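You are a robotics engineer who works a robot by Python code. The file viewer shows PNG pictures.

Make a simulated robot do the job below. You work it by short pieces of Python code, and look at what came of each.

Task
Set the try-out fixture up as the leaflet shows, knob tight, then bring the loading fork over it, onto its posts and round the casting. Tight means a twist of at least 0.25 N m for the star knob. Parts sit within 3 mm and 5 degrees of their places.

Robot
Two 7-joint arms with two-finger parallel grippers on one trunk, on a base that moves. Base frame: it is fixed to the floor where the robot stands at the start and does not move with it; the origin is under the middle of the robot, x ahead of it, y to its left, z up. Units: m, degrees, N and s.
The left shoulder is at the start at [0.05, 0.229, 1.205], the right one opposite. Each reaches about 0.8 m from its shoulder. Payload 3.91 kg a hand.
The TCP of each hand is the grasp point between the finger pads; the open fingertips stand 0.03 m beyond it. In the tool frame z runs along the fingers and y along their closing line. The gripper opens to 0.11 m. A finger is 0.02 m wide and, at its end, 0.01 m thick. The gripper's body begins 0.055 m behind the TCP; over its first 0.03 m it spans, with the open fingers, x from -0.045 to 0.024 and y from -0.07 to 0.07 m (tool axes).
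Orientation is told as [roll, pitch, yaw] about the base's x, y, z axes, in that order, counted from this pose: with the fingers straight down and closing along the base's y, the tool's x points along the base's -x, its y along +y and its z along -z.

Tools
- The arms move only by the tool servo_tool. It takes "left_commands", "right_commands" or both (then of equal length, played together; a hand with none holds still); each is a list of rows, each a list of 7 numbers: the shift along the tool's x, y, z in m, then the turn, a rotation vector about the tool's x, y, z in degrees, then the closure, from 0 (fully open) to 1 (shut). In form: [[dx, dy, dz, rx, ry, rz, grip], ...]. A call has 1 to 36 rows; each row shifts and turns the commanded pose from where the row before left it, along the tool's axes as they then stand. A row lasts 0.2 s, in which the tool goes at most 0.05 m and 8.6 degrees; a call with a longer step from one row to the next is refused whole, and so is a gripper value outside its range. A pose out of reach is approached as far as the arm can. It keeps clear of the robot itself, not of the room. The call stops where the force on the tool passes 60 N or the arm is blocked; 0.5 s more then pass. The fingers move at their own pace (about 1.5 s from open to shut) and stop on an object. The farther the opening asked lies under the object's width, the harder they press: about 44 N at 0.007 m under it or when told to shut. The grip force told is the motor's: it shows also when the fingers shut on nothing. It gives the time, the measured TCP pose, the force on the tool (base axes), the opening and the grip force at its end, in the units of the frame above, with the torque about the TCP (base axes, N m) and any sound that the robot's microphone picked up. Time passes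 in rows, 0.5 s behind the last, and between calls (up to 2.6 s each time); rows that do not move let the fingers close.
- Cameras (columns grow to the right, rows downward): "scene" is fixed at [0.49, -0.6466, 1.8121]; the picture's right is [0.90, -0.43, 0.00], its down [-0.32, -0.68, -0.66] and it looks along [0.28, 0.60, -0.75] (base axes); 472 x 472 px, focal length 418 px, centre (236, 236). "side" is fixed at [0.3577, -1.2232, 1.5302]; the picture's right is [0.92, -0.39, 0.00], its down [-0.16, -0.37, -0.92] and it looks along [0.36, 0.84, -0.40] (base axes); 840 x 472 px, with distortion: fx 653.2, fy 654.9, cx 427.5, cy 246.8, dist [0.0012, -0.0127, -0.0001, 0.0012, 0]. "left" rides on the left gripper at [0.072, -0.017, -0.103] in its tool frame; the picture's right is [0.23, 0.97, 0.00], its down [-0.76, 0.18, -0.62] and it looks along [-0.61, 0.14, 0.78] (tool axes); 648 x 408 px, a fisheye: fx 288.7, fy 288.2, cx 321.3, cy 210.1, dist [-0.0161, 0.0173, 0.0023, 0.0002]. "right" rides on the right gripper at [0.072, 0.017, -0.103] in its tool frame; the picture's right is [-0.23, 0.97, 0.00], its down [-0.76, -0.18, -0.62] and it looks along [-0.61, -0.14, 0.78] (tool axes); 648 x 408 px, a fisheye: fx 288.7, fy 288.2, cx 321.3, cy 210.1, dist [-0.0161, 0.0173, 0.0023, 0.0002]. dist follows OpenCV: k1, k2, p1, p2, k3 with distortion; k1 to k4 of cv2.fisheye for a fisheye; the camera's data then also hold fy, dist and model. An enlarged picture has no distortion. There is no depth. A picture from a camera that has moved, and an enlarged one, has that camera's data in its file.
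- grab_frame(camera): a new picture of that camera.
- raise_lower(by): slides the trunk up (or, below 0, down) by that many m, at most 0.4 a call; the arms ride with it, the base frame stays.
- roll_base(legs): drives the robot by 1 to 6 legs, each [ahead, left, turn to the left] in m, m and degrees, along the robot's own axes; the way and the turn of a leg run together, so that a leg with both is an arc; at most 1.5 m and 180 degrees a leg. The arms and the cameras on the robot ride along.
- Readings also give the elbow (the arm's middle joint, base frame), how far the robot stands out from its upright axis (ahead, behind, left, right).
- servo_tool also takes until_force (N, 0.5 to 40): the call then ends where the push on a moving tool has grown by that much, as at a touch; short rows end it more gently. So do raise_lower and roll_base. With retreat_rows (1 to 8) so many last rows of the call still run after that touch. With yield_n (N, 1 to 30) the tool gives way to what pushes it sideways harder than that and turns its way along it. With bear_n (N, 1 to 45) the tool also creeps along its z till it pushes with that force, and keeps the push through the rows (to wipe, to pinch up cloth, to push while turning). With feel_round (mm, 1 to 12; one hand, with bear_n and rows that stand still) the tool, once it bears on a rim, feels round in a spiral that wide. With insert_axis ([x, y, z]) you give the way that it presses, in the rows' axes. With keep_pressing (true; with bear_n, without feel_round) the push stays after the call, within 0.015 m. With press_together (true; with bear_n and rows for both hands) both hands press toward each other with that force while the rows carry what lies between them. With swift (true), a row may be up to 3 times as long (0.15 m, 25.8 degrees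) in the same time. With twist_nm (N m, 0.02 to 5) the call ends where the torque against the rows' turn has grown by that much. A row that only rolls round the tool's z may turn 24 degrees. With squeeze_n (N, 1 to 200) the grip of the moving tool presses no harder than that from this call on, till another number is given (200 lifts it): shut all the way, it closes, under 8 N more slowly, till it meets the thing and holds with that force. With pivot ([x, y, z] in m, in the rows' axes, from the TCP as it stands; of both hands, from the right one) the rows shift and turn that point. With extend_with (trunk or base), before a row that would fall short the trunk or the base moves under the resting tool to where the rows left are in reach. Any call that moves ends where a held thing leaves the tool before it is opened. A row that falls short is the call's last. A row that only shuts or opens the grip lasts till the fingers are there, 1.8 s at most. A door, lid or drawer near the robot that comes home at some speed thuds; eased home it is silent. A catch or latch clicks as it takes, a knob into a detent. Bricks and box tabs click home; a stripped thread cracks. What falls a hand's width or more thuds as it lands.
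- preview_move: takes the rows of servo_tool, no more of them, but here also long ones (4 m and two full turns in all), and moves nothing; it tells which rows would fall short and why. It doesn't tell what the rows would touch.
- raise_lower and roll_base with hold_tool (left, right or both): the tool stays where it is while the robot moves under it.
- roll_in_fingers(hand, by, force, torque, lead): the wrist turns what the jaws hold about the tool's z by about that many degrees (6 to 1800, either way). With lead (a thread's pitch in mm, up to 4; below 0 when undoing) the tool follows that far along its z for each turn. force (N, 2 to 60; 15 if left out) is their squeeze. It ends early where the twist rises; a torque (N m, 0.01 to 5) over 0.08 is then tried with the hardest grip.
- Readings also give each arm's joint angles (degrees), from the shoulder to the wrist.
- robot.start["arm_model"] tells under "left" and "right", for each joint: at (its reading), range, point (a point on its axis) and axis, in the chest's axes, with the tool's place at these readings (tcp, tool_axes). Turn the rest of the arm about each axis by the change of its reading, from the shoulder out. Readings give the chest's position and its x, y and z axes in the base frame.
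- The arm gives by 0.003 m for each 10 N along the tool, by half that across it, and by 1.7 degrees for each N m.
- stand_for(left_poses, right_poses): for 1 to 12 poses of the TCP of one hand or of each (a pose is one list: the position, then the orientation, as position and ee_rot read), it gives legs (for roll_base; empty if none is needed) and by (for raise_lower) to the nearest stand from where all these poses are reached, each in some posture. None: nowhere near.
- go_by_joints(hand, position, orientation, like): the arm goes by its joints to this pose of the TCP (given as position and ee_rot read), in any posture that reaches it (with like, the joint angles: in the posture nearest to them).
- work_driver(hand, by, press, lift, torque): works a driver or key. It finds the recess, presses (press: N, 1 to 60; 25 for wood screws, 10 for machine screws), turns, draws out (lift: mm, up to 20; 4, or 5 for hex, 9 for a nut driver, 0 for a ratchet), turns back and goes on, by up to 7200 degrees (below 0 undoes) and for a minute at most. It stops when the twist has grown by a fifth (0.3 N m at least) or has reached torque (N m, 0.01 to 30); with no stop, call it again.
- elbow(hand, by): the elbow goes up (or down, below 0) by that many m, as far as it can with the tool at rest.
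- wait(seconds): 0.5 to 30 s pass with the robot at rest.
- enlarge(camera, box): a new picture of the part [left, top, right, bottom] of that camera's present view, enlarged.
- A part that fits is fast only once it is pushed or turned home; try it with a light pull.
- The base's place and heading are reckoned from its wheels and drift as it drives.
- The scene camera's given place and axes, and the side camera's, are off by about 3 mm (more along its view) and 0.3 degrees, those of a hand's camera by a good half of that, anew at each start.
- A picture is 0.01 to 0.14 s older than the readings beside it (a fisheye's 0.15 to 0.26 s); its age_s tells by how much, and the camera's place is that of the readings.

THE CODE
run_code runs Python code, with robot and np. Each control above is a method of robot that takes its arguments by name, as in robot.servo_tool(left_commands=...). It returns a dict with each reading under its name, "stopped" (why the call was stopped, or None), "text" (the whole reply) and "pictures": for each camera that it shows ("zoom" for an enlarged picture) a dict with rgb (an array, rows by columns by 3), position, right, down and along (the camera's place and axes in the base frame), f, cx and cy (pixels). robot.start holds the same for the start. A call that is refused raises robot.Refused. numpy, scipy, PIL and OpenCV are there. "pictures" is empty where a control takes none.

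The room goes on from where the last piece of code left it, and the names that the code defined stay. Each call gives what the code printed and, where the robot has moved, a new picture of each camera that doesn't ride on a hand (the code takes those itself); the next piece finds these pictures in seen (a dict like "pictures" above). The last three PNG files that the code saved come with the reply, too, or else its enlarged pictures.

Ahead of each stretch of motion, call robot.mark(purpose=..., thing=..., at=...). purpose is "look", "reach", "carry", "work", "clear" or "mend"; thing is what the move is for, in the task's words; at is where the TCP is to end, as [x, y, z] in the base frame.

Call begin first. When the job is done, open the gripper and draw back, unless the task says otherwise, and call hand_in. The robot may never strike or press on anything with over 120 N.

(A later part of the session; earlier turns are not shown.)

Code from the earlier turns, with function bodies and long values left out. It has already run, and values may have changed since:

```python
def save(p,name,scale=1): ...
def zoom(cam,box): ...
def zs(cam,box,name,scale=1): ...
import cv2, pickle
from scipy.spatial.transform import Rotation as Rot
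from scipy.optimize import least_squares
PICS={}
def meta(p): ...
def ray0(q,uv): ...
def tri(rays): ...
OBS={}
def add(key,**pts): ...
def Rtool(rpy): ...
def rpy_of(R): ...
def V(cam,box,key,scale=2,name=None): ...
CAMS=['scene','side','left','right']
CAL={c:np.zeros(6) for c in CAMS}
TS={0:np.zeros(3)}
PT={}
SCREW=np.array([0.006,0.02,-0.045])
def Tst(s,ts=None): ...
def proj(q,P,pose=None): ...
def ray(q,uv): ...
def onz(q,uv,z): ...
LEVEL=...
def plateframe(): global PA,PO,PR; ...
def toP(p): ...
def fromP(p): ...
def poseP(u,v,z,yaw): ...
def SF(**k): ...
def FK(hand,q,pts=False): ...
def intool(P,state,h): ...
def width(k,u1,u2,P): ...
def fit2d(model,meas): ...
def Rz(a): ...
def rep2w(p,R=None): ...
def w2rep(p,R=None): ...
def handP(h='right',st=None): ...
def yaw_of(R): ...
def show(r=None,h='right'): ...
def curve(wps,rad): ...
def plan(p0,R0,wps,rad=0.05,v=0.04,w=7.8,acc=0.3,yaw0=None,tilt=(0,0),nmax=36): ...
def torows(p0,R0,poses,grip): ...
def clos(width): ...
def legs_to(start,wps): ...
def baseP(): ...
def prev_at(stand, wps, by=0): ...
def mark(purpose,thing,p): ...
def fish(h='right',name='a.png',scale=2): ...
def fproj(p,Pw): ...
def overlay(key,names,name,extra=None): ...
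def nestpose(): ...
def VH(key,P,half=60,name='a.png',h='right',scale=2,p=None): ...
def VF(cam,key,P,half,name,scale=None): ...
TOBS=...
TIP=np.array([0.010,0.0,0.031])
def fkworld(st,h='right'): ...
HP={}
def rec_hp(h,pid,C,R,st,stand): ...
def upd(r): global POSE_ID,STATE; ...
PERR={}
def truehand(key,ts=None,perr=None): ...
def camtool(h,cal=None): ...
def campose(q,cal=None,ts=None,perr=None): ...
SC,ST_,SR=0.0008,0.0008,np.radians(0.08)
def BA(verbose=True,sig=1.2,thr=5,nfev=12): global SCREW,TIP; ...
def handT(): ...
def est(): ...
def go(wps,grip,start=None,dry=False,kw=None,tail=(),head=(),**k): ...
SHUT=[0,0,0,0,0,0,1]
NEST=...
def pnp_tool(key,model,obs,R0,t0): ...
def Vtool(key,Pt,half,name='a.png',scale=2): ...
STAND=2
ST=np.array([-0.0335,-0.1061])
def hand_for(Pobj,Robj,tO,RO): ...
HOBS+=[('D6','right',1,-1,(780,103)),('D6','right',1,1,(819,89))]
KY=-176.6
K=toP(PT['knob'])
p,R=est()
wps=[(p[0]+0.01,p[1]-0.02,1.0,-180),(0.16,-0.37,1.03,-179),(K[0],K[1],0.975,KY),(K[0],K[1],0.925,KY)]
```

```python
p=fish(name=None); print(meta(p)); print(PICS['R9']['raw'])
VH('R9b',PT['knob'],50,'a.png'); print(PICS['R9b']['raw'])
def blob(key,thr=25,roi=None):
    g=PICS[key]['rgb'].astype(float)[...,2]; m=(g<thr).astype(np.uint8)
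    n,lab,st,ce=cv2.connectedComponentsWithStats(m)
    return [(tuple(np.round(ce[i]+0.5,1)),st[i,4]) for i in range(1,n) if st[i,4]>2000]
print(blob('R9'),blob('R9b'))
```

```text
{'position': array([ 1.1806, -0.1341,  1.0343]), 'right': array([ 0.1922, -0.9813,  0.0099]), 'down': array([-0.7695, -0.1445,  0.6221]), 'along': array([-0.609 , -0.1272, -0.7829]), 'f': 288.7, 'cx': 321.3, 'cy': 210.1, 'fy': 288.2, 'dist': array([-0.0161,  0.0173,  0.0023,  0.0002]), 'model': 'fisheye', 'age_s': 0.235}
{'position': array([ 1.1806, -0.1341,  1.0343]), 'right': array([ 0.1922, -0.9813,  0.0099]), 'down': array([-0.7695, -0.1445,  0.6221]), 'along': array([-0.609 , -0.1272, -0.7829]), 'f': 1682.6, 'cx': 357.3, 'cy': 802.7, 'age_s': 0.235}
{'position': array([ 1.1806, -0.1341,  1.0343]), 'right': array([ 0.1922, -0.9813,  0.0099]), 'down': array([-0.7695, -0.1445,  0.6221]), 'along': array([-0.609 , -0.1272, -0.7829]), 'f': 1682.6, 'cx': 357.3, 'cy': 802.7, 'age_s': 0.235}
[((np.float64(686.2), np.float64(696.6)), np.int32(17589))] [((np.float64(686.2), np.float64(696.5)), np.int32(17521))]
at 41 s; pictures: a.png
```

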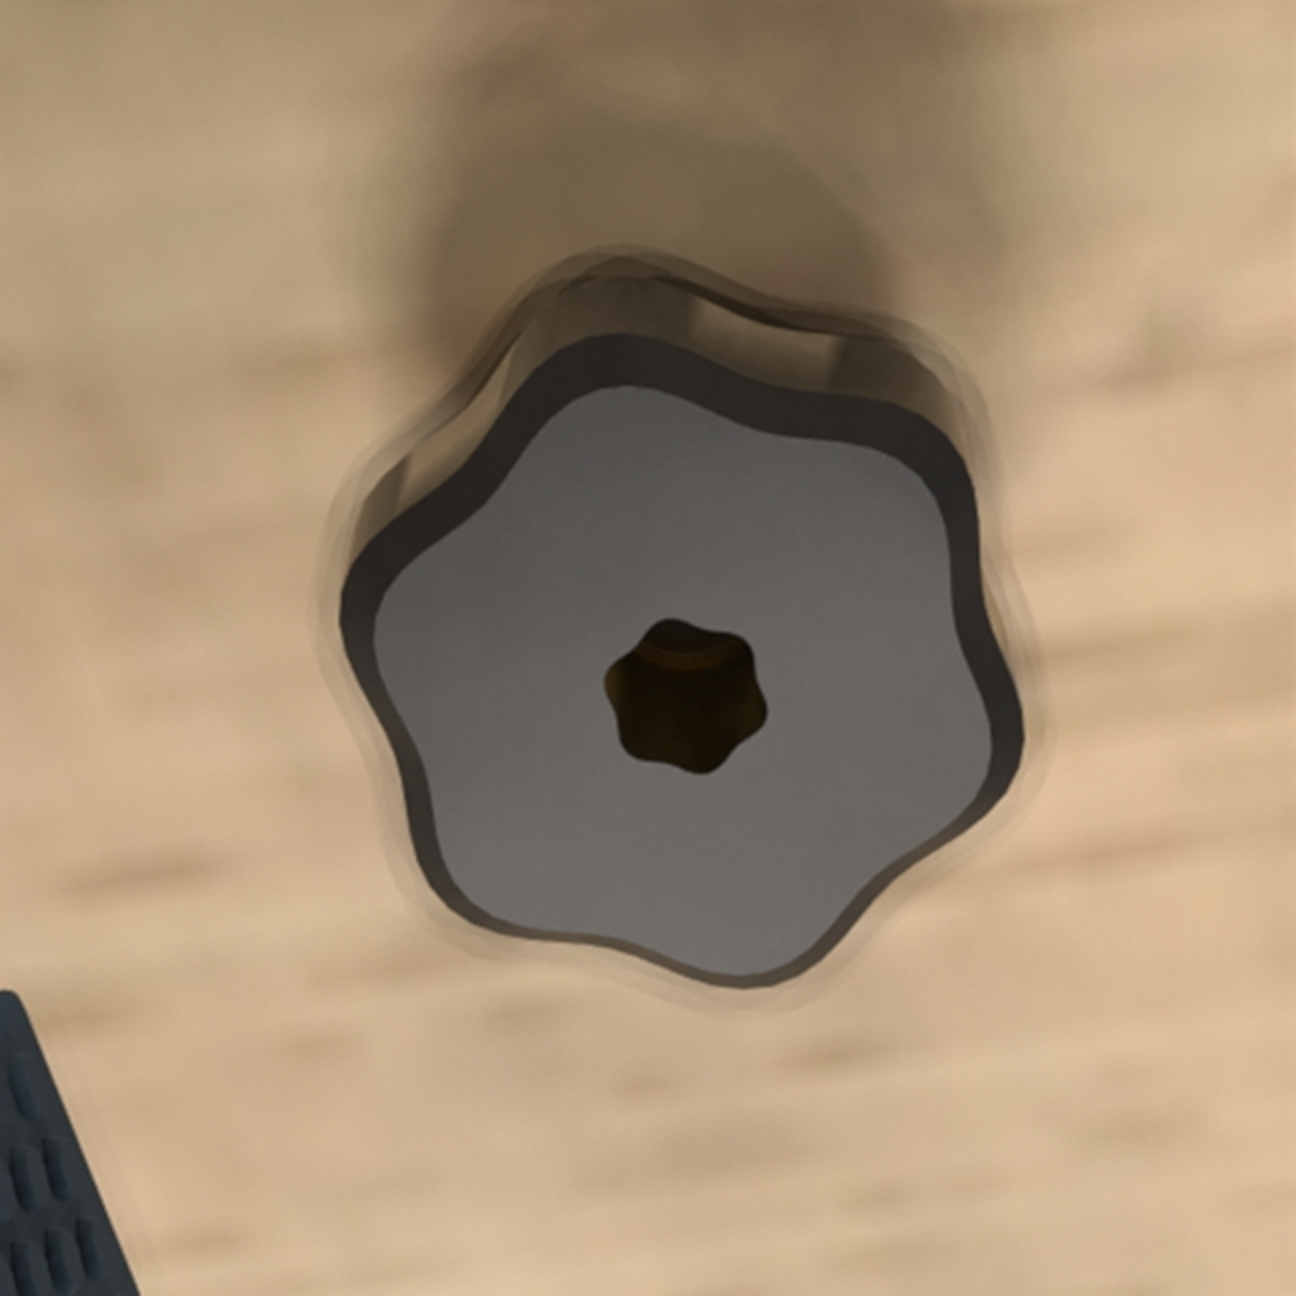

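```python
import inspect
for k in('R2_nest','R6_a','R6_b','R8'):
    q=PICS[k]; pid=q['pose_id']
    if pid==int(pid):
        HP['right',pid+0.5]=dict(HP['right',pid],loose=4.0); q['pose_id']=pid+0.5; PERR['right',pid+0.5]=PERR['right',pid].copy()
OBS.pop('nB6'); PT.pop('nB6')
def BA(verbose=True,sig=1.2,thr=5,nfev=12):
    global SCREW,TIP
    names=[n for n,o in OBS.items() if len(o)>=2]
    stands=[s for s in TS if s!=0]
    keys=sorted({k for n in names for k in OBS[n]}|{h[0] for h in HOBS})
    pids=sorted({(PICS[k]['cam'],PICS[k]['pose_id']) for k in keys if PICS[k]['cam'] in('left','right')}|{(h[1],PICS[h[0]]['pose_id']) for h in HOBS})
    x0=np.concatenate([CAL[c] for c in CAMS]+[TS[s] for s in stands]+[SCREW,TIP]+[PERR.get(p,np.zeros(6)) for p in pids]+[PT[n] if n in PT else tri([ray(k,uv) for k,uv in OBS[n].items()])[0] for n in names])
    ni={n:i for i,n in enumerate(names)}
    byk={k:([ni[n] for n in names if k in OBS[n]],np.array([OBS[n][k] for n in names if k in OBS[n]])) for k in keys}
    dT={p:np.r_[HP[p]['pt']-HP[p]['pc'],Rot.from_matrix(HP[p]['Rt']@HP[p]['Rc'].T).as_rotvec()] for p in pids}
    nc=len(x0)-3*len(names)
    def unpack(x):
        cal={c:x[6*i:6*i+6] for i,c in enumerate(CAMS)}; o=24; ts={0:np.zeros(3)}
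        for s in stands: ts[s]=x[o:o+3]; o+=3
        sc=x[o:o+6]; o+=6; pe={}
        for p in pids: pe[p]=x[o:o+6]; o+=6
        return cal,ts,sc,pe,x[o:].reshape(-1,3)
    lev=[[ni[n] for n in g if n in ni] for g in LEVEL]
    def res(x,detail=False):
        cal,ts,sc,pe,P=unpack(x); r=[]; det={}; own=[]; cache={}; poses={}
        for k in keys:
            q=PICS[k]; ck=(q['cam'],q['pose_id'] if q['cam'] in('left','right') else 0)
            if ck not in cache: cache[ck]=campose(q,cal,ts,pe)
            poses[k]=cache[ck]
        for k,(ii,uv) in byk.items():
            if ii:
                e=(proj(PICS[k],P[ii],poses[k])-uv); r.append((e/(sig*PICS[k].get('sig',1))).ravel())
                if detail=='own': own+=list(np.repeat(ii,2))
                if detail is True:
                    for i,ee in zip(ii,e): det[(names[i],k)]=ee
        if detail=='own': return np.array(own)
        for g in lev: r.append((P[g,2]-P[g,2].mean())/0.0003 if g else np.zeros(0))
        for k,h,sy,sx,uv in HOBS:
            key=(h,PICS[k]['pose_id']); p,R=truehand(key,ts,pe)
            e=proj(PICS[k],p+R@np.array([sx*sc[0],sy*(HP[key]['w']/2+sc[1]),sc[2]]),poses[k])-uv; r.append(e/1.5)
            det[('screw',h,sx,k)]=e
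        ct={h:camtool(h,cal) for h in('left','right')}
        for k,h,sy,sx,uv in TOBS:
            q=PICS[k]; e=proj(q,np.array([sx*sc[3],sy*(q['state'][h+'_gripper_width']/2+sc[4]),sc[5]]),ct[h])-uv; r.append(e/(3*max(1,q['f']/1600)))
            det[('tip',sy,sx,k)]=e
        for c in CAMS: r.append(cal[c]/(np.array([.003,.003,.005]+[np.radians(.3)]*3)*(1 if c in('scene','side') else .55)))
        for s in stands: r.append(ts[s]/np.array([.02,.02,.03]))
        for p in pids:
            lo=HP[p].get('loose',1.); r.append(pe[p]/np.array([SC*lo]*3+[SR*lo**.5]*3)); r.append((pe[p]-dT[p])/np.array([ST_*lo]*3+[0.1*np.pi/180*lo**.5]*3))
        r.append((sc-np.array([0.006,0.02,-0.045,0.010,0,0.0305]))/np.array([.02,.02,.02,.001,.001,.001]))
        return det if detail else np.concatenate(r)
    own=res(x0,'own')
    def jac(x):
        r0=res(x); J=np.zeros((len(r0),len(x))); h=1e-6
        for j in range(nc):
            y=x.copy(); y[j]+=h; J[:,j]=(res(y)-r0)/h
        for a in range(3):
            y=x.copy(); y[nc+a::3]+=h; d=(res(y)-r0)/h; J[np.arange(len(own)),nc+3*own+a]=d[:len(own)]
        o=len(own)
        for g in lev:
            if g: J[o:o+len(g),nc+3*np.array(g)+2]=(np.eye(len(g))-1/len(g))/0.0003; o+=len(g)
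        return J
    s=least_squares(res,x0,jac=jac,loss='soft_l1',f_scale=2.0,x_scale=0.001,max_nfev=nfev)
    cal,ts,sc,pe,P=unpack(s.x)
    for c in CAMS: CAL[c]=cal[c].copy()
    for k in ts: TS[k]=ts[k].copy()
    PERR.update({k:v.copy() for k,v in pe.items()}); SCREW=sc[:3].copy(); TIP=sc[3:].copy()
    for n in names: PT[n]=P[ni[n]].copy()
    det=res(s.x,True); plateframe()
    if verbose:
        print('cost',round(s.cost,1),'rms',np.sqrt(np.mean([e@e for e in det.values()])/2).round(2),'tip',TIP,'TS',TS[STAND],'right',np.round(CAL['right'][:3]*1000,1),np.round(np.degrees(CAL['right'][3:]),2))
        for p in sorted(pids,key=lambda p:p[1])[-3:]: print(p,'true-cam',np.round(PERR[p][:3]*1000,2),np.round(np.degrees(PERR[p][3:]),3),'true-tcp',np.round((PERR[p]-dT[p])[:3]*1000,2))
        print([(k,np.round(e,1)) for k,e in det.items() if np.linalg.norm(e)>thr])
    return s
r=upd(robot.wait(seconds=0.5)); show(); print(est()[0],rpy_of(est()[1]))
VH('R10',PT['knob'],50,None); print(blob('R10'))
V('right',[230,20,560,260],'R10w',2,'a.png')
VF('side','D10',fromP([K[0],K[1],0.92]),50,'b.png');
```

```text
t 41.7 stop None | P [ 0.3751 -0.4167  0.9304] rpy [   0.6     0.   -176.96] F [-0.3  0.1 -0.2] T [ 0.04 -0.01 -0.02] w 0.0558 gf 0.0
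   q [60.0, 91.3, -87.7, 40.1, -68.3, 73.2, 10.4] elbow [ 0.0927 -0.4626  1.2008] chest z 1.2068
[ 0.3753 -0.4173  0.9308] [   0.5908   -0.0525 -176.9479]
[((np.float64(698.1), np.float64(684.4)), np.int32(17594))]
at 42 s; pictures: scene, side, a.png, b.png
```

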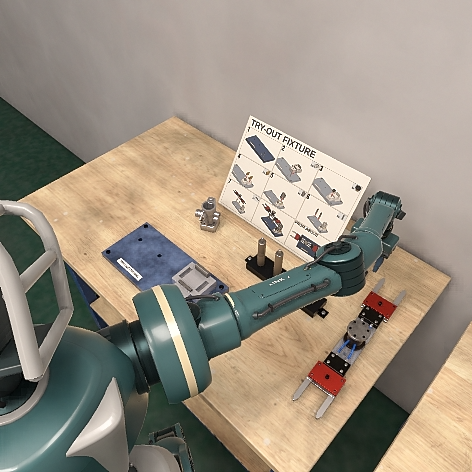

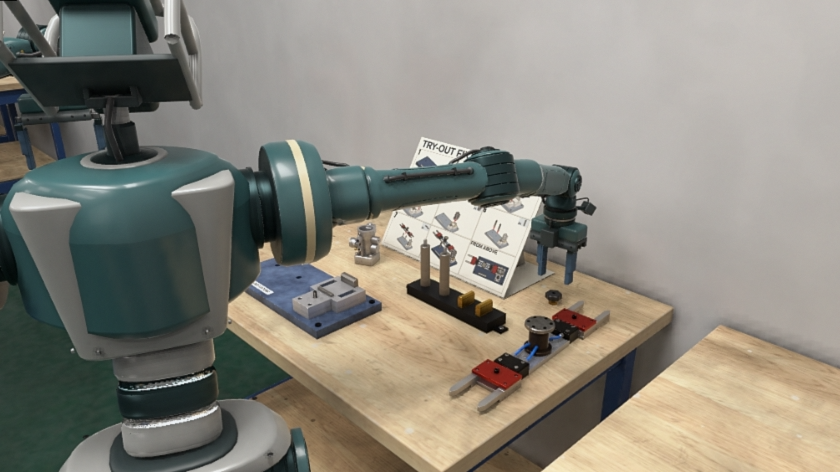

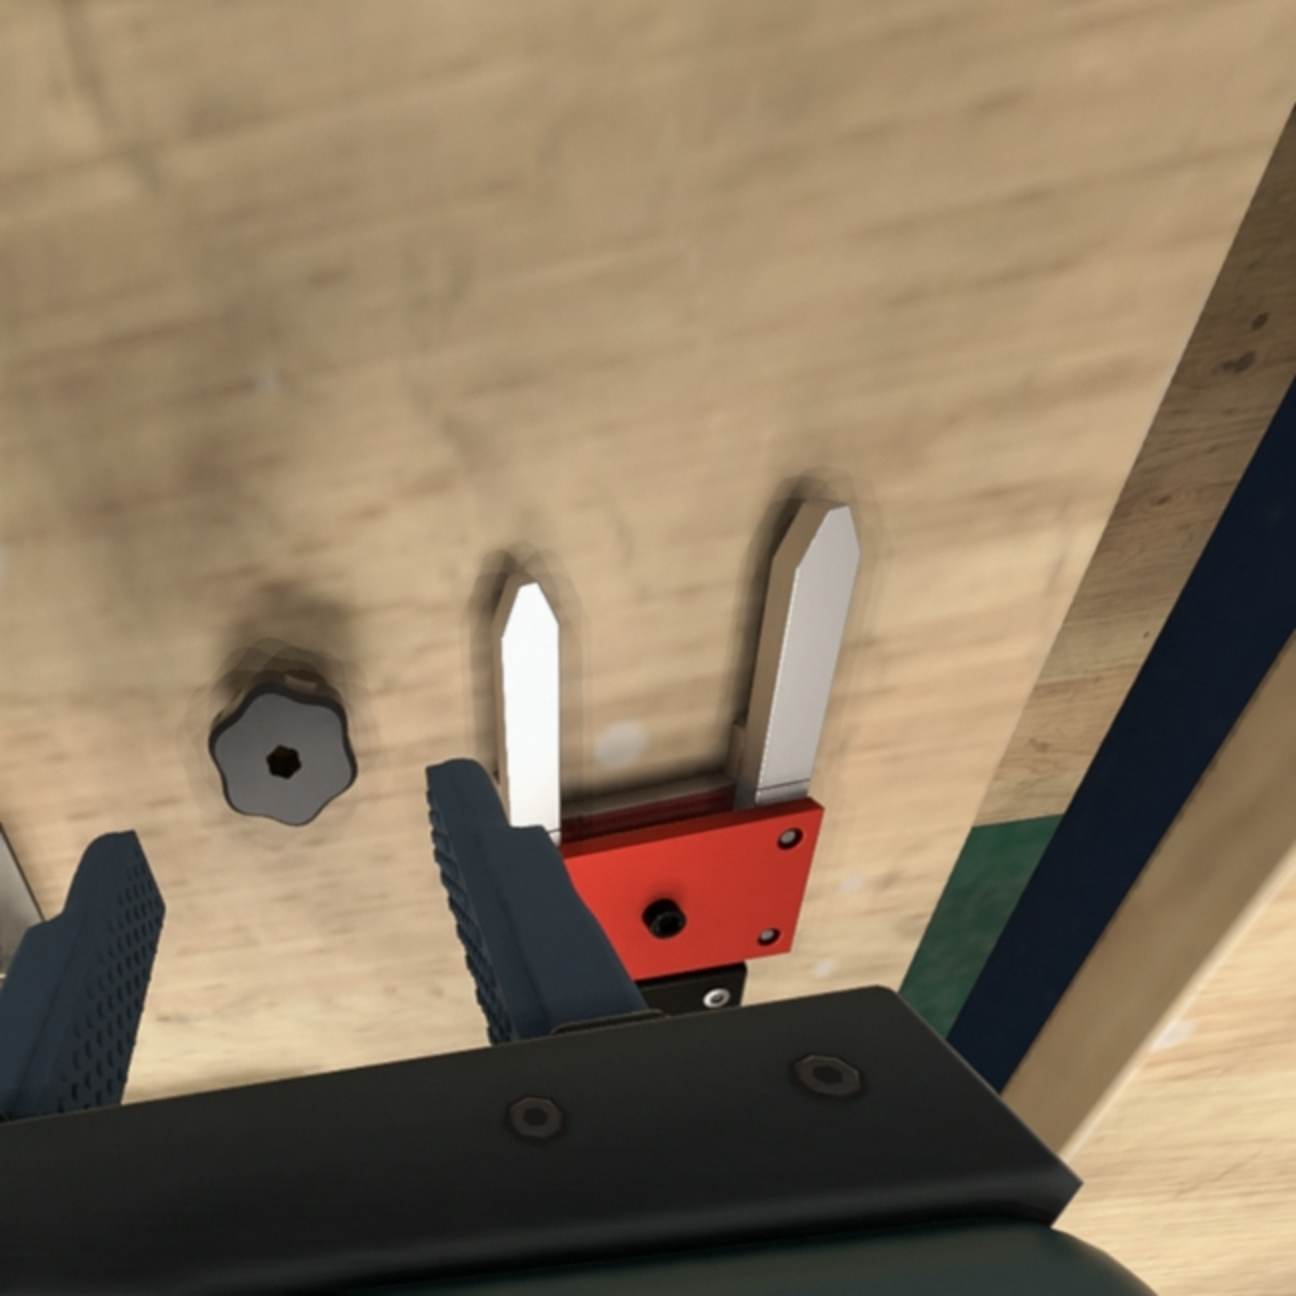

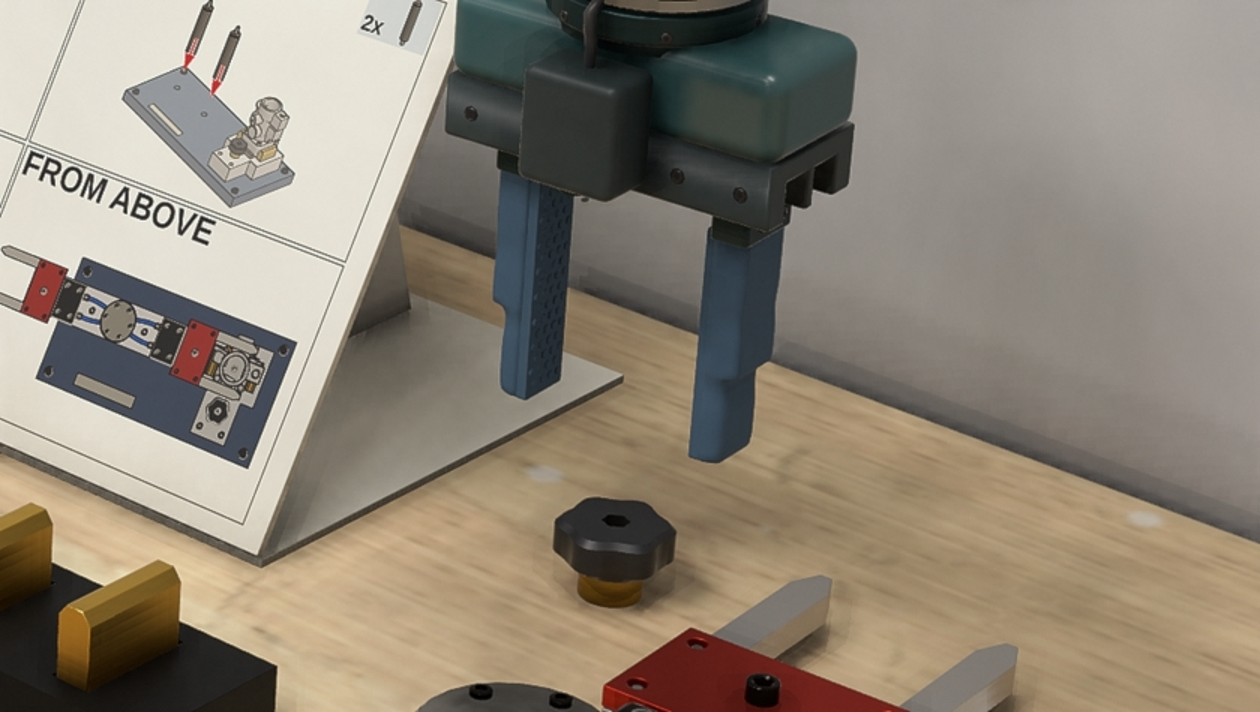

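```python
add('R10',knob=(698.1,684.4)); PICS['R10']['sig']=3
add('R10w',fc4=(790,837),fc3=(768,936),ft3=(529,584),ft4=(840,507),fd4=(716,997))
TOBS+=[('R10w','right',-1,1,(134,831)),('R10w','right',-1,-1,(165,908)),('R10w','right',1,1,(427,768))]
BA(nfev=20)
K=toP(PT['knob']); p,R=est(); print(K,p,rpy_of(R),'table',np.mean([PT[n][2] for n in LEVEL[1]]),'plate',PT['h1'][2],'nest',PT['NA'][2],PT['stud'][2])
# lobes from the top outline
g=PICS['R10']['rgb'].astype(float); m=((g.max(2)-g.min(2)<14)&(g.mean(2)>62)).astype(np.uint8)
m=cv2.morphologyEx(m,cv2.MORPH_OPEN,np.ones((5,5)))
cs,_=cv2.findContours(m,cv2.RETR_EXTERNAL,cv2.CHAIN_APPROX_NONE); c=max(cs,key=cv2.contourArea)[:,0]+0.5
Q=np.array([toP(onz('R10',uv,K[2])) for uv in c[::4]])[:,:2]; cen=cv2.moments(Q.astype(np.float32)); cen=np.array([cen['m10'],cen['m01']])/cen['m00']
a=np.arctan2(*(Q-cen).T[::-1]); rr=np.linalg.norm(Q-cen,axis=1); co=np.linalg.lstsq(np.c_[np.ones_like(a),np.cos(6*a),np.sin(6*a)],rr,rcond=None)[0]
print(cen,co,np.degrees(np.arctan2(co[2],co[1]))/6)
rows=go([(K[0],K[1],0.905,-177),(K[0],K[1],K[2]+0.016,-177)],clos(0.056),dry=True,v=0.015,rad=0.01)
```

```text
cost 100.4 rms 0.77 tip [0.0095 0.0009 0.0306] TS [ 0.0027 -0.0165 -0.0006] right [-0.1 -0.6  2.9] [-0.1  -0.12  0.14]
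('right', 6.5) true-cam [-0.39 -0.46  0.36] [ 0.061 -0.069 -0.115] true-tcp [-0.19 -1.67  1.48]
('right', 8.5) true-cam [ 0.19  0.8  -5.6 ] [ 0.024 -0.017  0.07 ] true-tcp [ 0.22 -0.64 -3.18]
('right', 10) true-cam [-0.72  0.87 -0.83] [ 0.021 -0.021 -0.006] true-tcp [ 0.11 -0.06  0.01]
[]
[ 0.3773 -0.4159  0.8641] [ 0.3756 -0.4158  0.9304] [   0.5756   -0.0528 -176.8685] table 0.8393516835061692 plate 0.8583048141374101 nest 0.8862176608449639 0.9002771186708067
[ 0.3772 -0.4159] [0.0154 0.0009 0.0005] 4.928436670555075
7 rows; every row is in reach
at 42 s; pictures: scene, side
```

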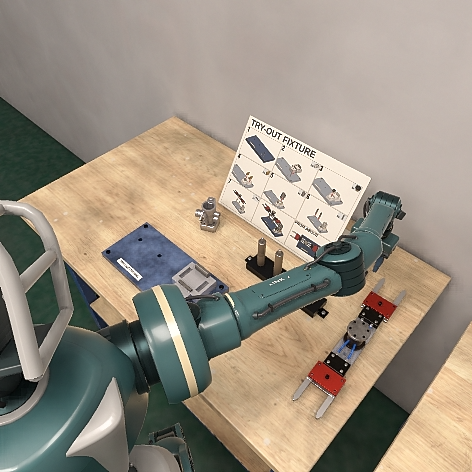

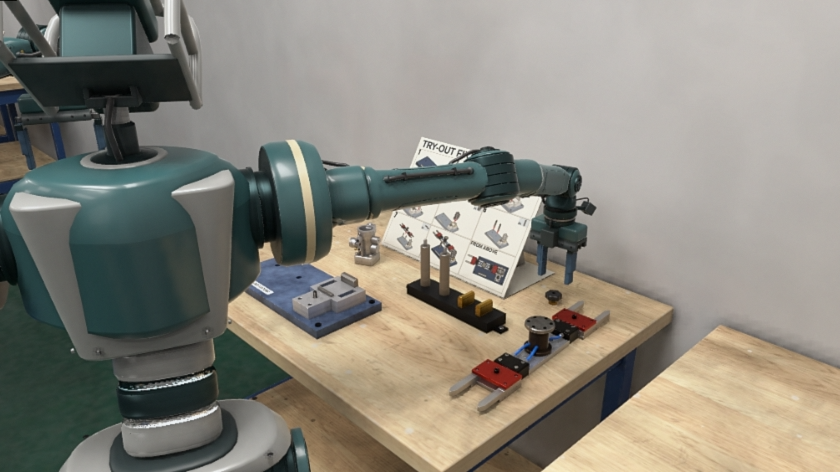

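```python
def still(g,n=2): return [[0,0,0,0,0,0,g]]*n
KY=-175.1; g=clos(0.056)
go([(K[0],K[1],0.905,KY),(K[0],K[1],K[2]+0.016,KY)],g,v=0.015,rad=0.01,tail=still(g))
Vtool('R11',[0,0,0.016],70); print(blob('R11'))
def tool_ray(key,uv):
    q=PICS[key]; c,M=camtool('right'); d=np.array([(uv[0]-q['cx'])/q['f'],(uv[1]-q['cy'])/q['f'],1.0])@M; return c,d/np.linalg.norm(d)
def tool_onz(key,uv,z):
    c,d=tool_ray(key,uv); return c+d*(z-c[2])/d[2]
VF('side','D11',fromP([K[0],K[1],0.89]),40,'b.png');
```

```text
t 43.5 stop None | P [ 0.3767 -0.4147  0.8798] rpy [  -0.2     0.   -174.98] F [ 0.3  0.2 -0.5] T [ 0.02 -0.02  0.  ] w 0.0558 gf 0.2
   q [52.0, 84.6, -92.5, 31.3, -55.2, 67.2, 2.6] elbow [ 0.0978 -0.4359  1.1766] chest z 1.2068
    ["right joints allow a turn about the tool's z of: [170.0, -170.0]"]
   est [ 0.3772 -0.4158  0.8804] [  -0.23    0.01 -174.99] aim [   0.3773   -0.4159    0.8801 -175.1   ]
[((np.float64(655.7), np.float64(679.6)), np.int32(14300))]
at 44 s; pictures: scene, side, a.png, b.png
```

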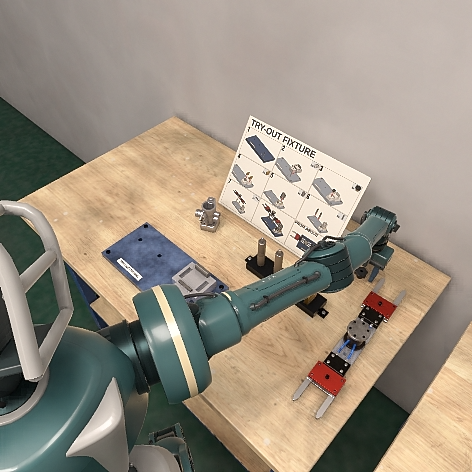

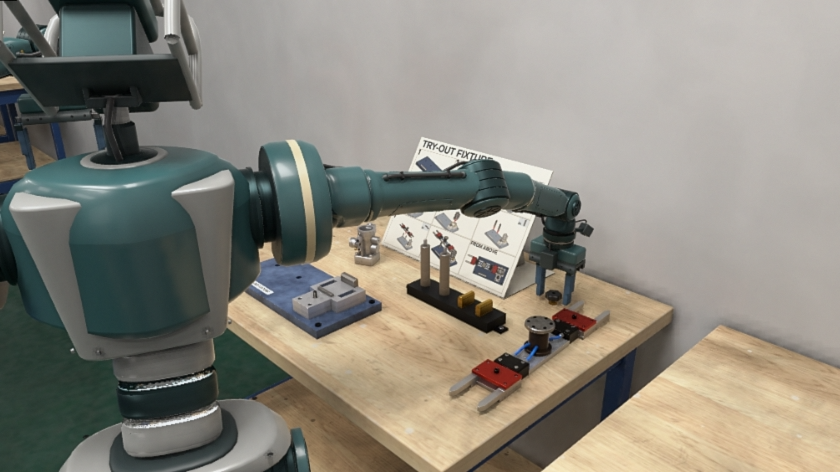

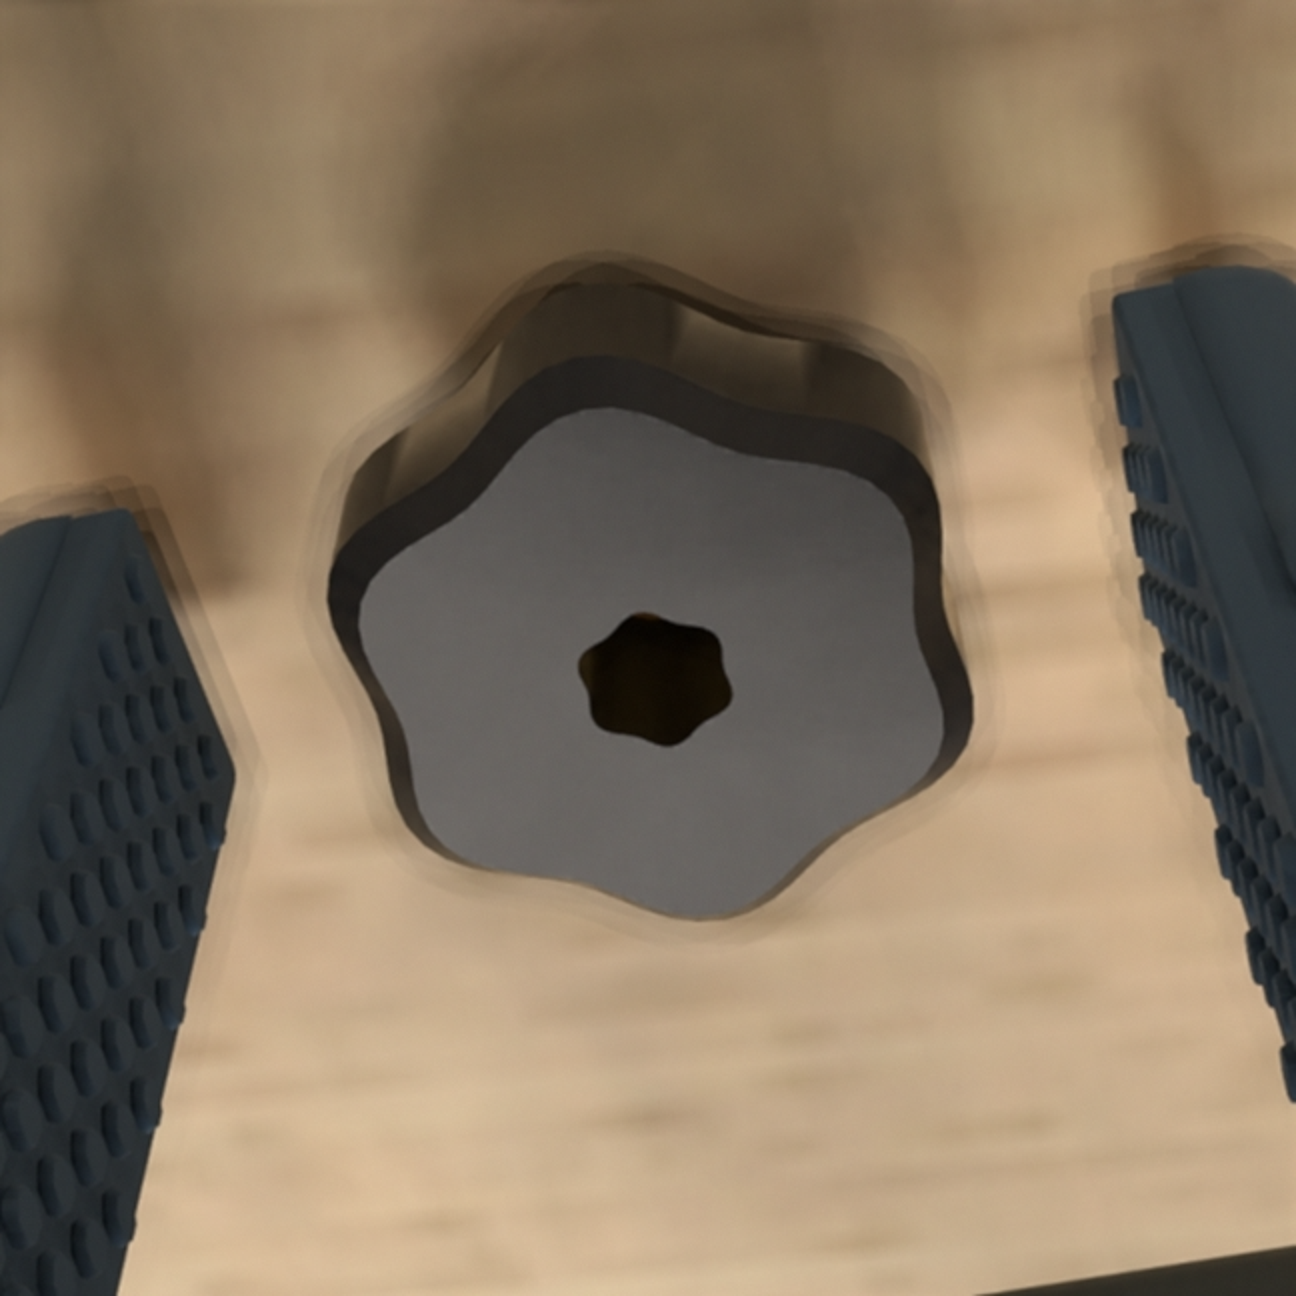

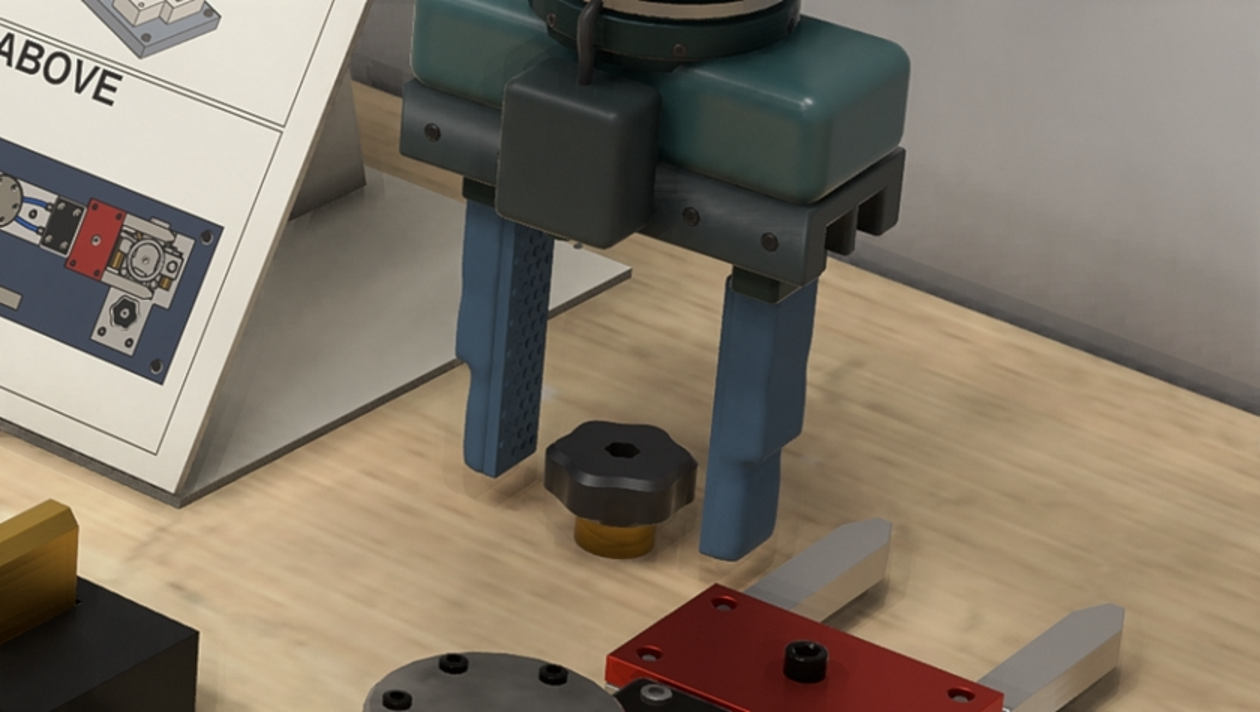

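```python
def knobfit(key):
    g=PICS[key]['rgb'].astype(float); m=((g.max(2)-g.min(2)<14)&(g.mean(2)>62)).astype(np.uint8)
    m=cv2.morphologyEx(m,cv2.MORPH_OPEN,np.ones((5,5)))
    cs,_=cv2.findContours(m,cv2.RETR_EXTERNAL,cv2.CHAIN_APPROX_NONE); c=max(cs,key=cv2.contourArea)[:,0]+0.5
    out=[]
    for z in (0.012,0.020):
        Q=np.array([tool_onz(key,uv,z) for uv in c[::3]])[:,:2]; mo=cv2.moments((Q*1000).astype(np.float32)); out.append((np.array([mo['m10'],mo['m01']])/mo['m00'],np.sqrt(abs(mo['m00'])/np.pi),Q*1000))
    return out
o=knobfit('R11'); print([(a,b) for a,b,_ in o])
KR=np.sqrt(cv2.contourArea((Q*1000).astype(np.float32))/np.pi); print('ref radius',KR)
f=(KR-o[0][1])/(o[1][1]-o[0][1]); print('z',12+8*f,'xy',o[0][0]+(o[1][0]-o[0][0])*f)
print(tool_onz('R11',(655.7,679.6),0.0163))
for uv in [(128,510),(236,772),(1114,298)]: print(tool_onz('R11',uv,TIP[2]))
```

```text
[(array([2.5102, 1.1479]), np.float64(14.795433000559244)), (array([-2.3545,  0.0577]), np.float64(15.84901714470746))]
ref radius 15.379722576874716
z 16.436585949480843 xy [-0.1876  0.5433]
[-0.0001  0.0006  0.0163]
[ 0.0095 -0.0289  0.0306]
[-0.0095 -0.0287  0.0306]
[0.0096 0.0288 0.0306]
at 44 s; pictures: none, as the robot has not moved
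```

```python
r=upd(robot.servo_tool(right_commands=[SHUT])); show()
S=toP(PT['stud']); print(S)
p,R=est()
wps=[(p[0]-0.004,p[1],0.955,-173),(0.16,-0.37,1.035,-105),(S[0],S[1],0.995,0),(S[0],S[1],0.951,5)]
rows=go(wps,1,dry=True,rad=0.05,yaw0=-175,tail=still(1))
if 0.030<r['right_gripper_width']<0.040:
    mark('carry','star knob',(S[0],S[1],0.94))
    go(wps,1,rad=0.05,yaw0=-175,tail=still(1))
    Vtool('R13',[0,0,0.016],70,None); Vtool('R13w',[-0.01,0,0.05],160,'a.png')
    VF('side','D13',fromP([-0.03,-0.11,0.915]),36,'b.png')
```

```text
t 44.6 stop None | P [ 0.3768 -0.4146  0.8798] rpy [  -0.3     0.   -174.98] F [-0.   1.1  0.3] T [-0.01 -0.01  0.01] w 0.0358 gf 43.9
   q [52.0, 84.6, -92.5, 31.3, -55.2, 67.2, 2.6] elbow [ 0.0978 -0.4359  1.1766] chest z 1.2068
    ["right joints allow a turn about the tool's z of: [170.0, -170.0]"]
[-0.033  -0.1058  0.9003]
30 rows; every row is in reach
t 50.9 stop None | P [-0.0332 -0.1059  0.9488] rpy [-0.1  -0.2   5.02] F [ 0.1 -0.6  0.7] T [ 0.02 -0.02  0.  ] w 0.0358 gf 44.3
   q [58.8, 72.2, -69.9, 126.5, -103.4, 87.6, -64.1] elbow [ 0.1031 -0.3735  1.1555] chest z 1.2103
    ["right joints allow a turn about the tool's z of: [230.0, -100.0]"]
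   est [-0.0339 -0.1066  0.9489] [ 0.02 -0.2   4.96] aim [-0.033  -0.1058  0.951   5.    ]
at 51 s; pictures: scene, side, a.png, b.png
```

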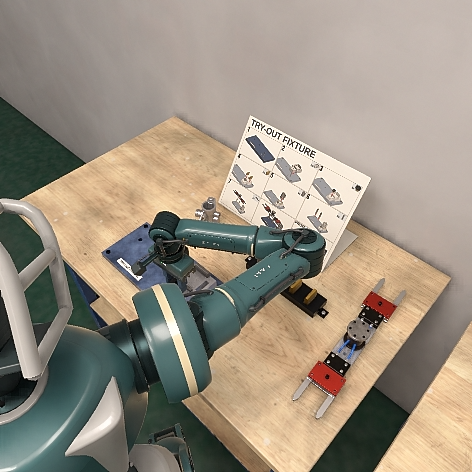

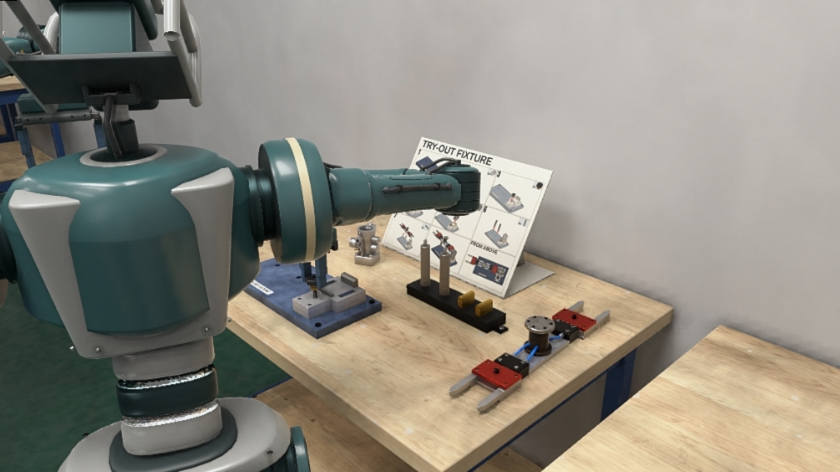

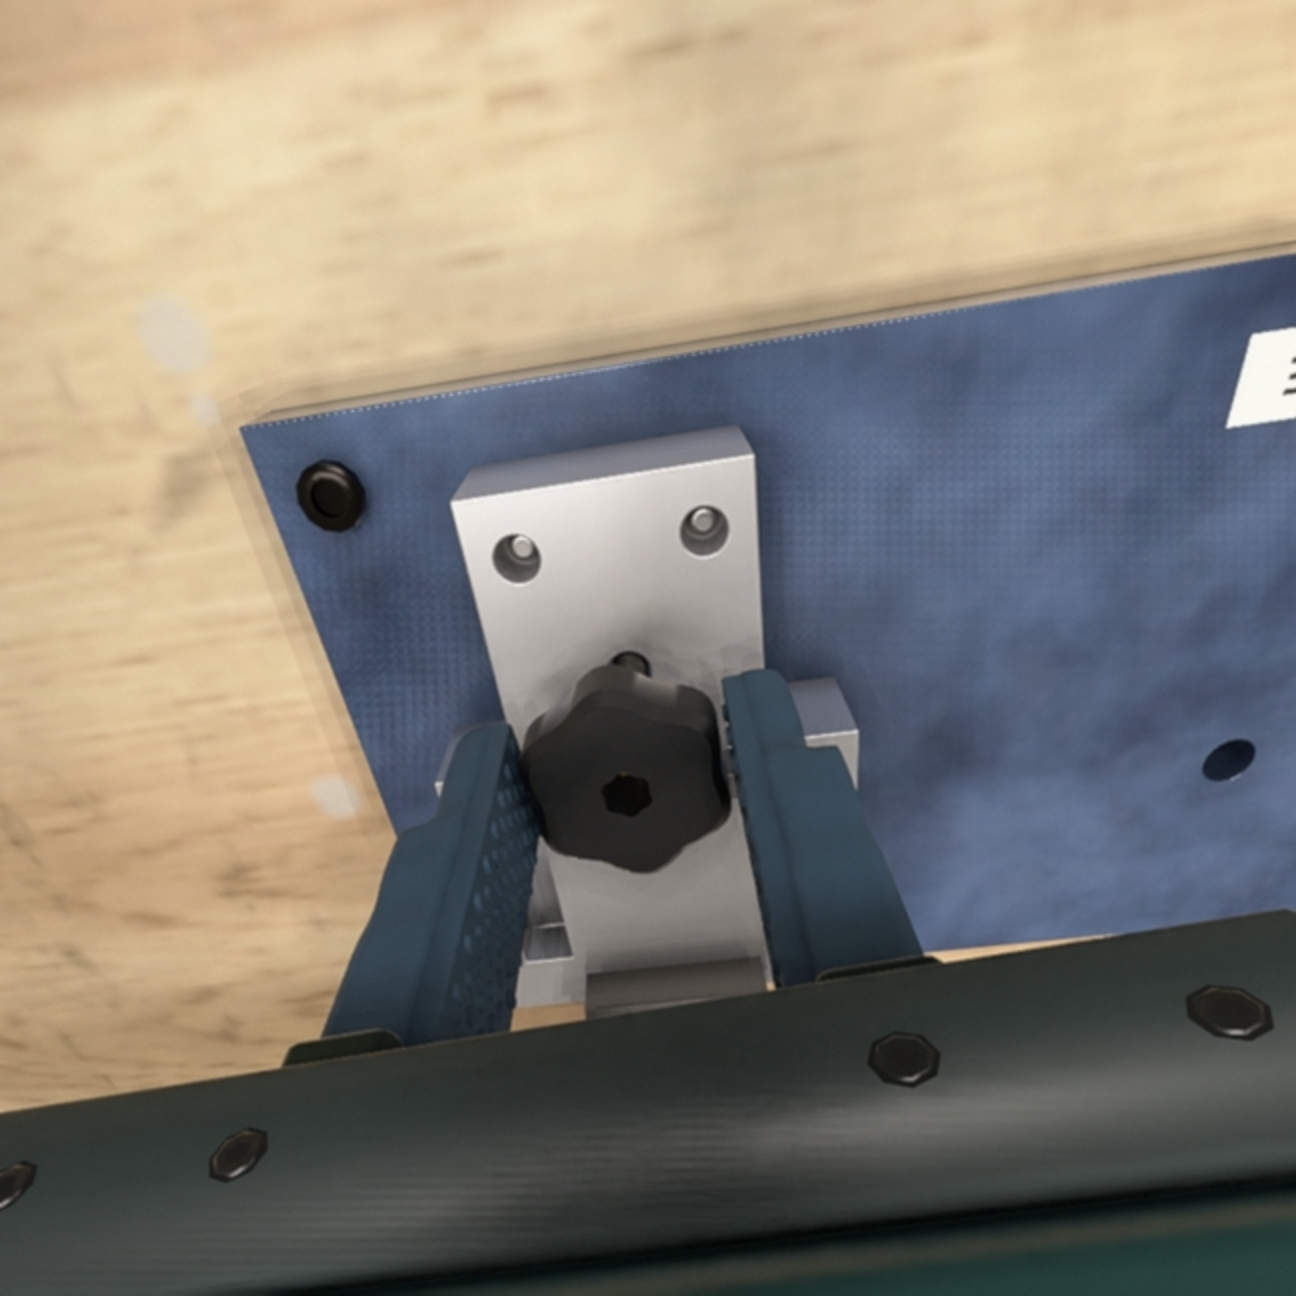

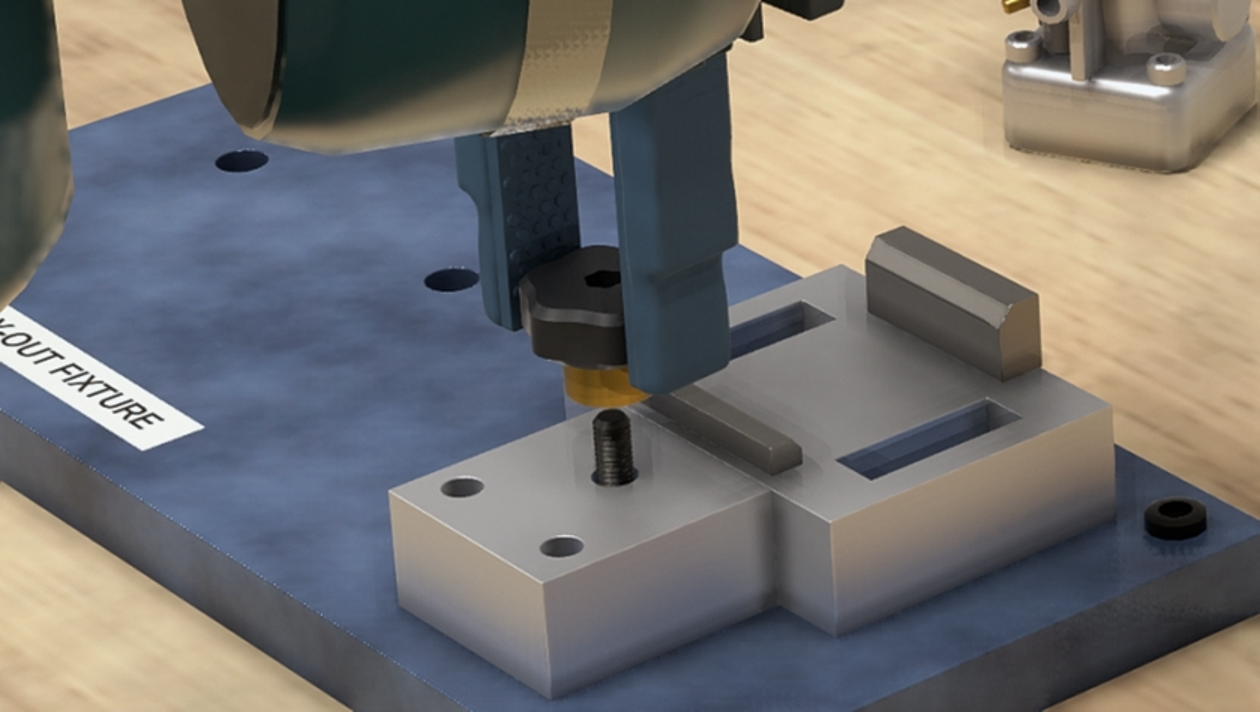

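```python
add('R13w',pFR=(240,427),NF=(452,501),NE=(754,454),Nh2=(517,558),Nh1=(704.5,531),d2=(522,546),d1=(703,520),h2=(1229,760),lab3=(1226,428),lab4=(1252,334),NC=(858,730),S2b=(525,960),S2a=(572,957),knob13=(626.5,794))
add('D13',knob13=(603,279),stud=(611,415),Nh1=(462,487),Nh2=(562,546),h1=(242,160),h2=(451,280))
BA()
p,R=est(); print(p,rpy_of(R)); S=toP(PT['stud']); print('stud',S,'knob',toP(PT['knob13']),(toP(PT['knob13'])-p)@R, 'nest z',PT['NA'][2])
print(blob('R13',12),tool_onz('R13w',(626.5,794),0.0164))
print((toP(PT['d1'])+toP(PT['d2']))/2)
```

```text
cost 111.3 rms 0.77 tip [0.0095 0.0008 0.0306] TS [ 0.0029 -0.0166 -0.0006] right [-0.  -0.7  3.1] [-0.08 -0.1   0.16]
('right', 8.5) true-cam [-0.18  0.44 -5.57] [ 0.049 -0.039 -0.034] true-tcp [-0.14 -1.01 -3.16]
('right', 10) true-cam [-0.79  0.81 -0.79] [ 0.019 -0.02  -0.01 ] true-tcp [ 0.04 -0.12  0.05]
('right', 13) true-cam [ 0.73  0.98 -0.24] [-0.089 -0.078  0.096] true-tcp [-0.03 -0.87 -0.12]
[]
[-0.0333 -0.1069  0.9487] [-0.0329 -0.226   5.037 ]
stud [-0.0331 -0.1061  0.9004] knob [-0.0332 -0.1069  0.9328] [-0.     -0.      0.0159] nest z 0.8862672102800925
[] [-0.0004 -0.0001  0.0164]
[-0.0594 -0.1062  0.8785]
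at 51 s; pictures: none, as the robot has not moved
```

```python
SS=np.array([-0.0332,-0.1061])
go([(SS[0],SS[1],0.944,5),(SS[0],SS[1],0.935,5)],1,v=0.002,acc=0.6,rad=0.002,kw=dict(until_force=4))
VF('side','D14',fromP([-0.03,-0.11,0.905]),24,'a.png');
```

```text
t 52.9 stop None | P [-0.0332 -0.1047  0.9358] rpy [-0.1  -0.1   5.03] F [0.2 0.  0.2] T [-0.02  0.01  0.01] w 0.0358 gf 43.7
   q [57.3, 71.6, -70.9, 125.6, -105.2, 86.1, -64.1] elbow [ 0.1035 -0.375   1.1551] chest z 1.2103
    ["right joints allow a turn about the tool's z of: [240.0, -100.0]"]
   est [-0.0344 -0.106   0.9359] [-0.07 -0.12  5.01] aim [-0.0332 -0.1061  0.935   5.    ]
at 53 s; pictures: scene, side, a.png
```

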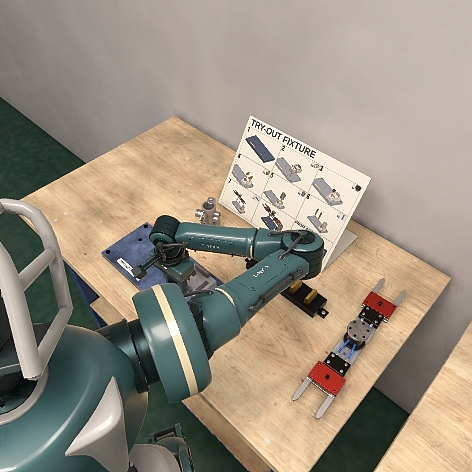

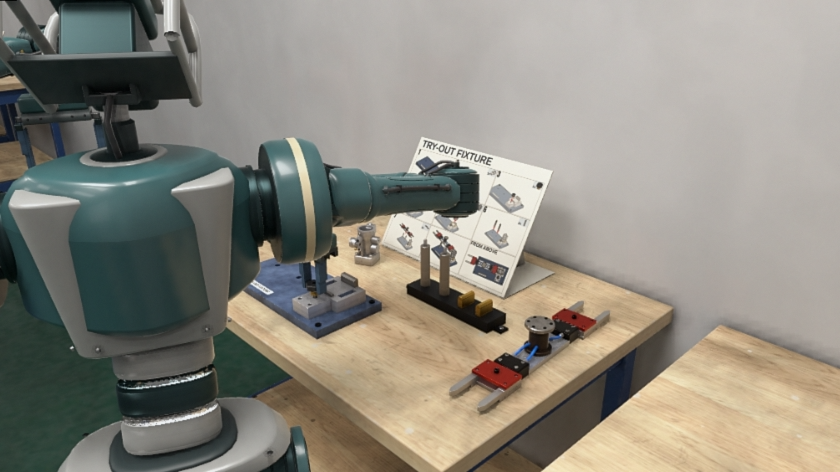

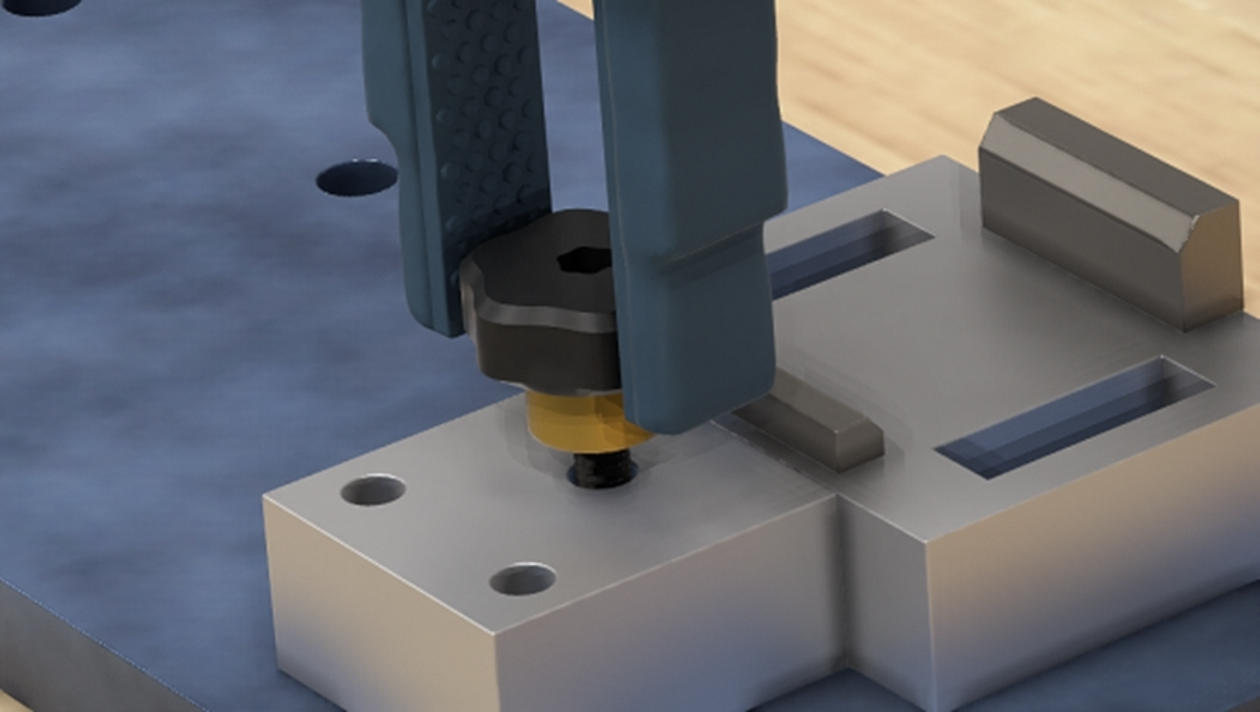

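```python
r=upd(robot.servo_tool(right_commands=[[0,0,0.0015,0,0,0,1]]*6,until_force=4)); show(); print(est()[0])
VF('side','D15',fromP([-0.03,-0.11,0.905]),24,'a.png');
```

```text
t 54.2 stop stopped in row 4 (right hand): the force on the tool changed by as much as was asked; the commanded pose now lies on the row's line, as far along as the tool got | P [-0.0328 -0.1067  0.9319] rpy [-0.2  -0.1   5.03] F [-0.4 -0.   1. ] T [-0.07  0.03 -0.01] w 0.0358 gf 44.2
   q [57.0, 71.5, -71.0, 125.4, -105.5, 85.9, -64.1] elbow [ 0.1025 -0.3704  1.1518] chest z 1.2102
    ["right joints allow a turn about the tool's z of: [240.0, -100.0]", "stopped in row 4 (right hand): the force on the tool changed by as much as was asked; the commanded pose now lies on the row's line, as far along as the tool got"]
[-0.034  -0.1065  0.9324]
at 54 s; pictures: scene, side, a.png
```

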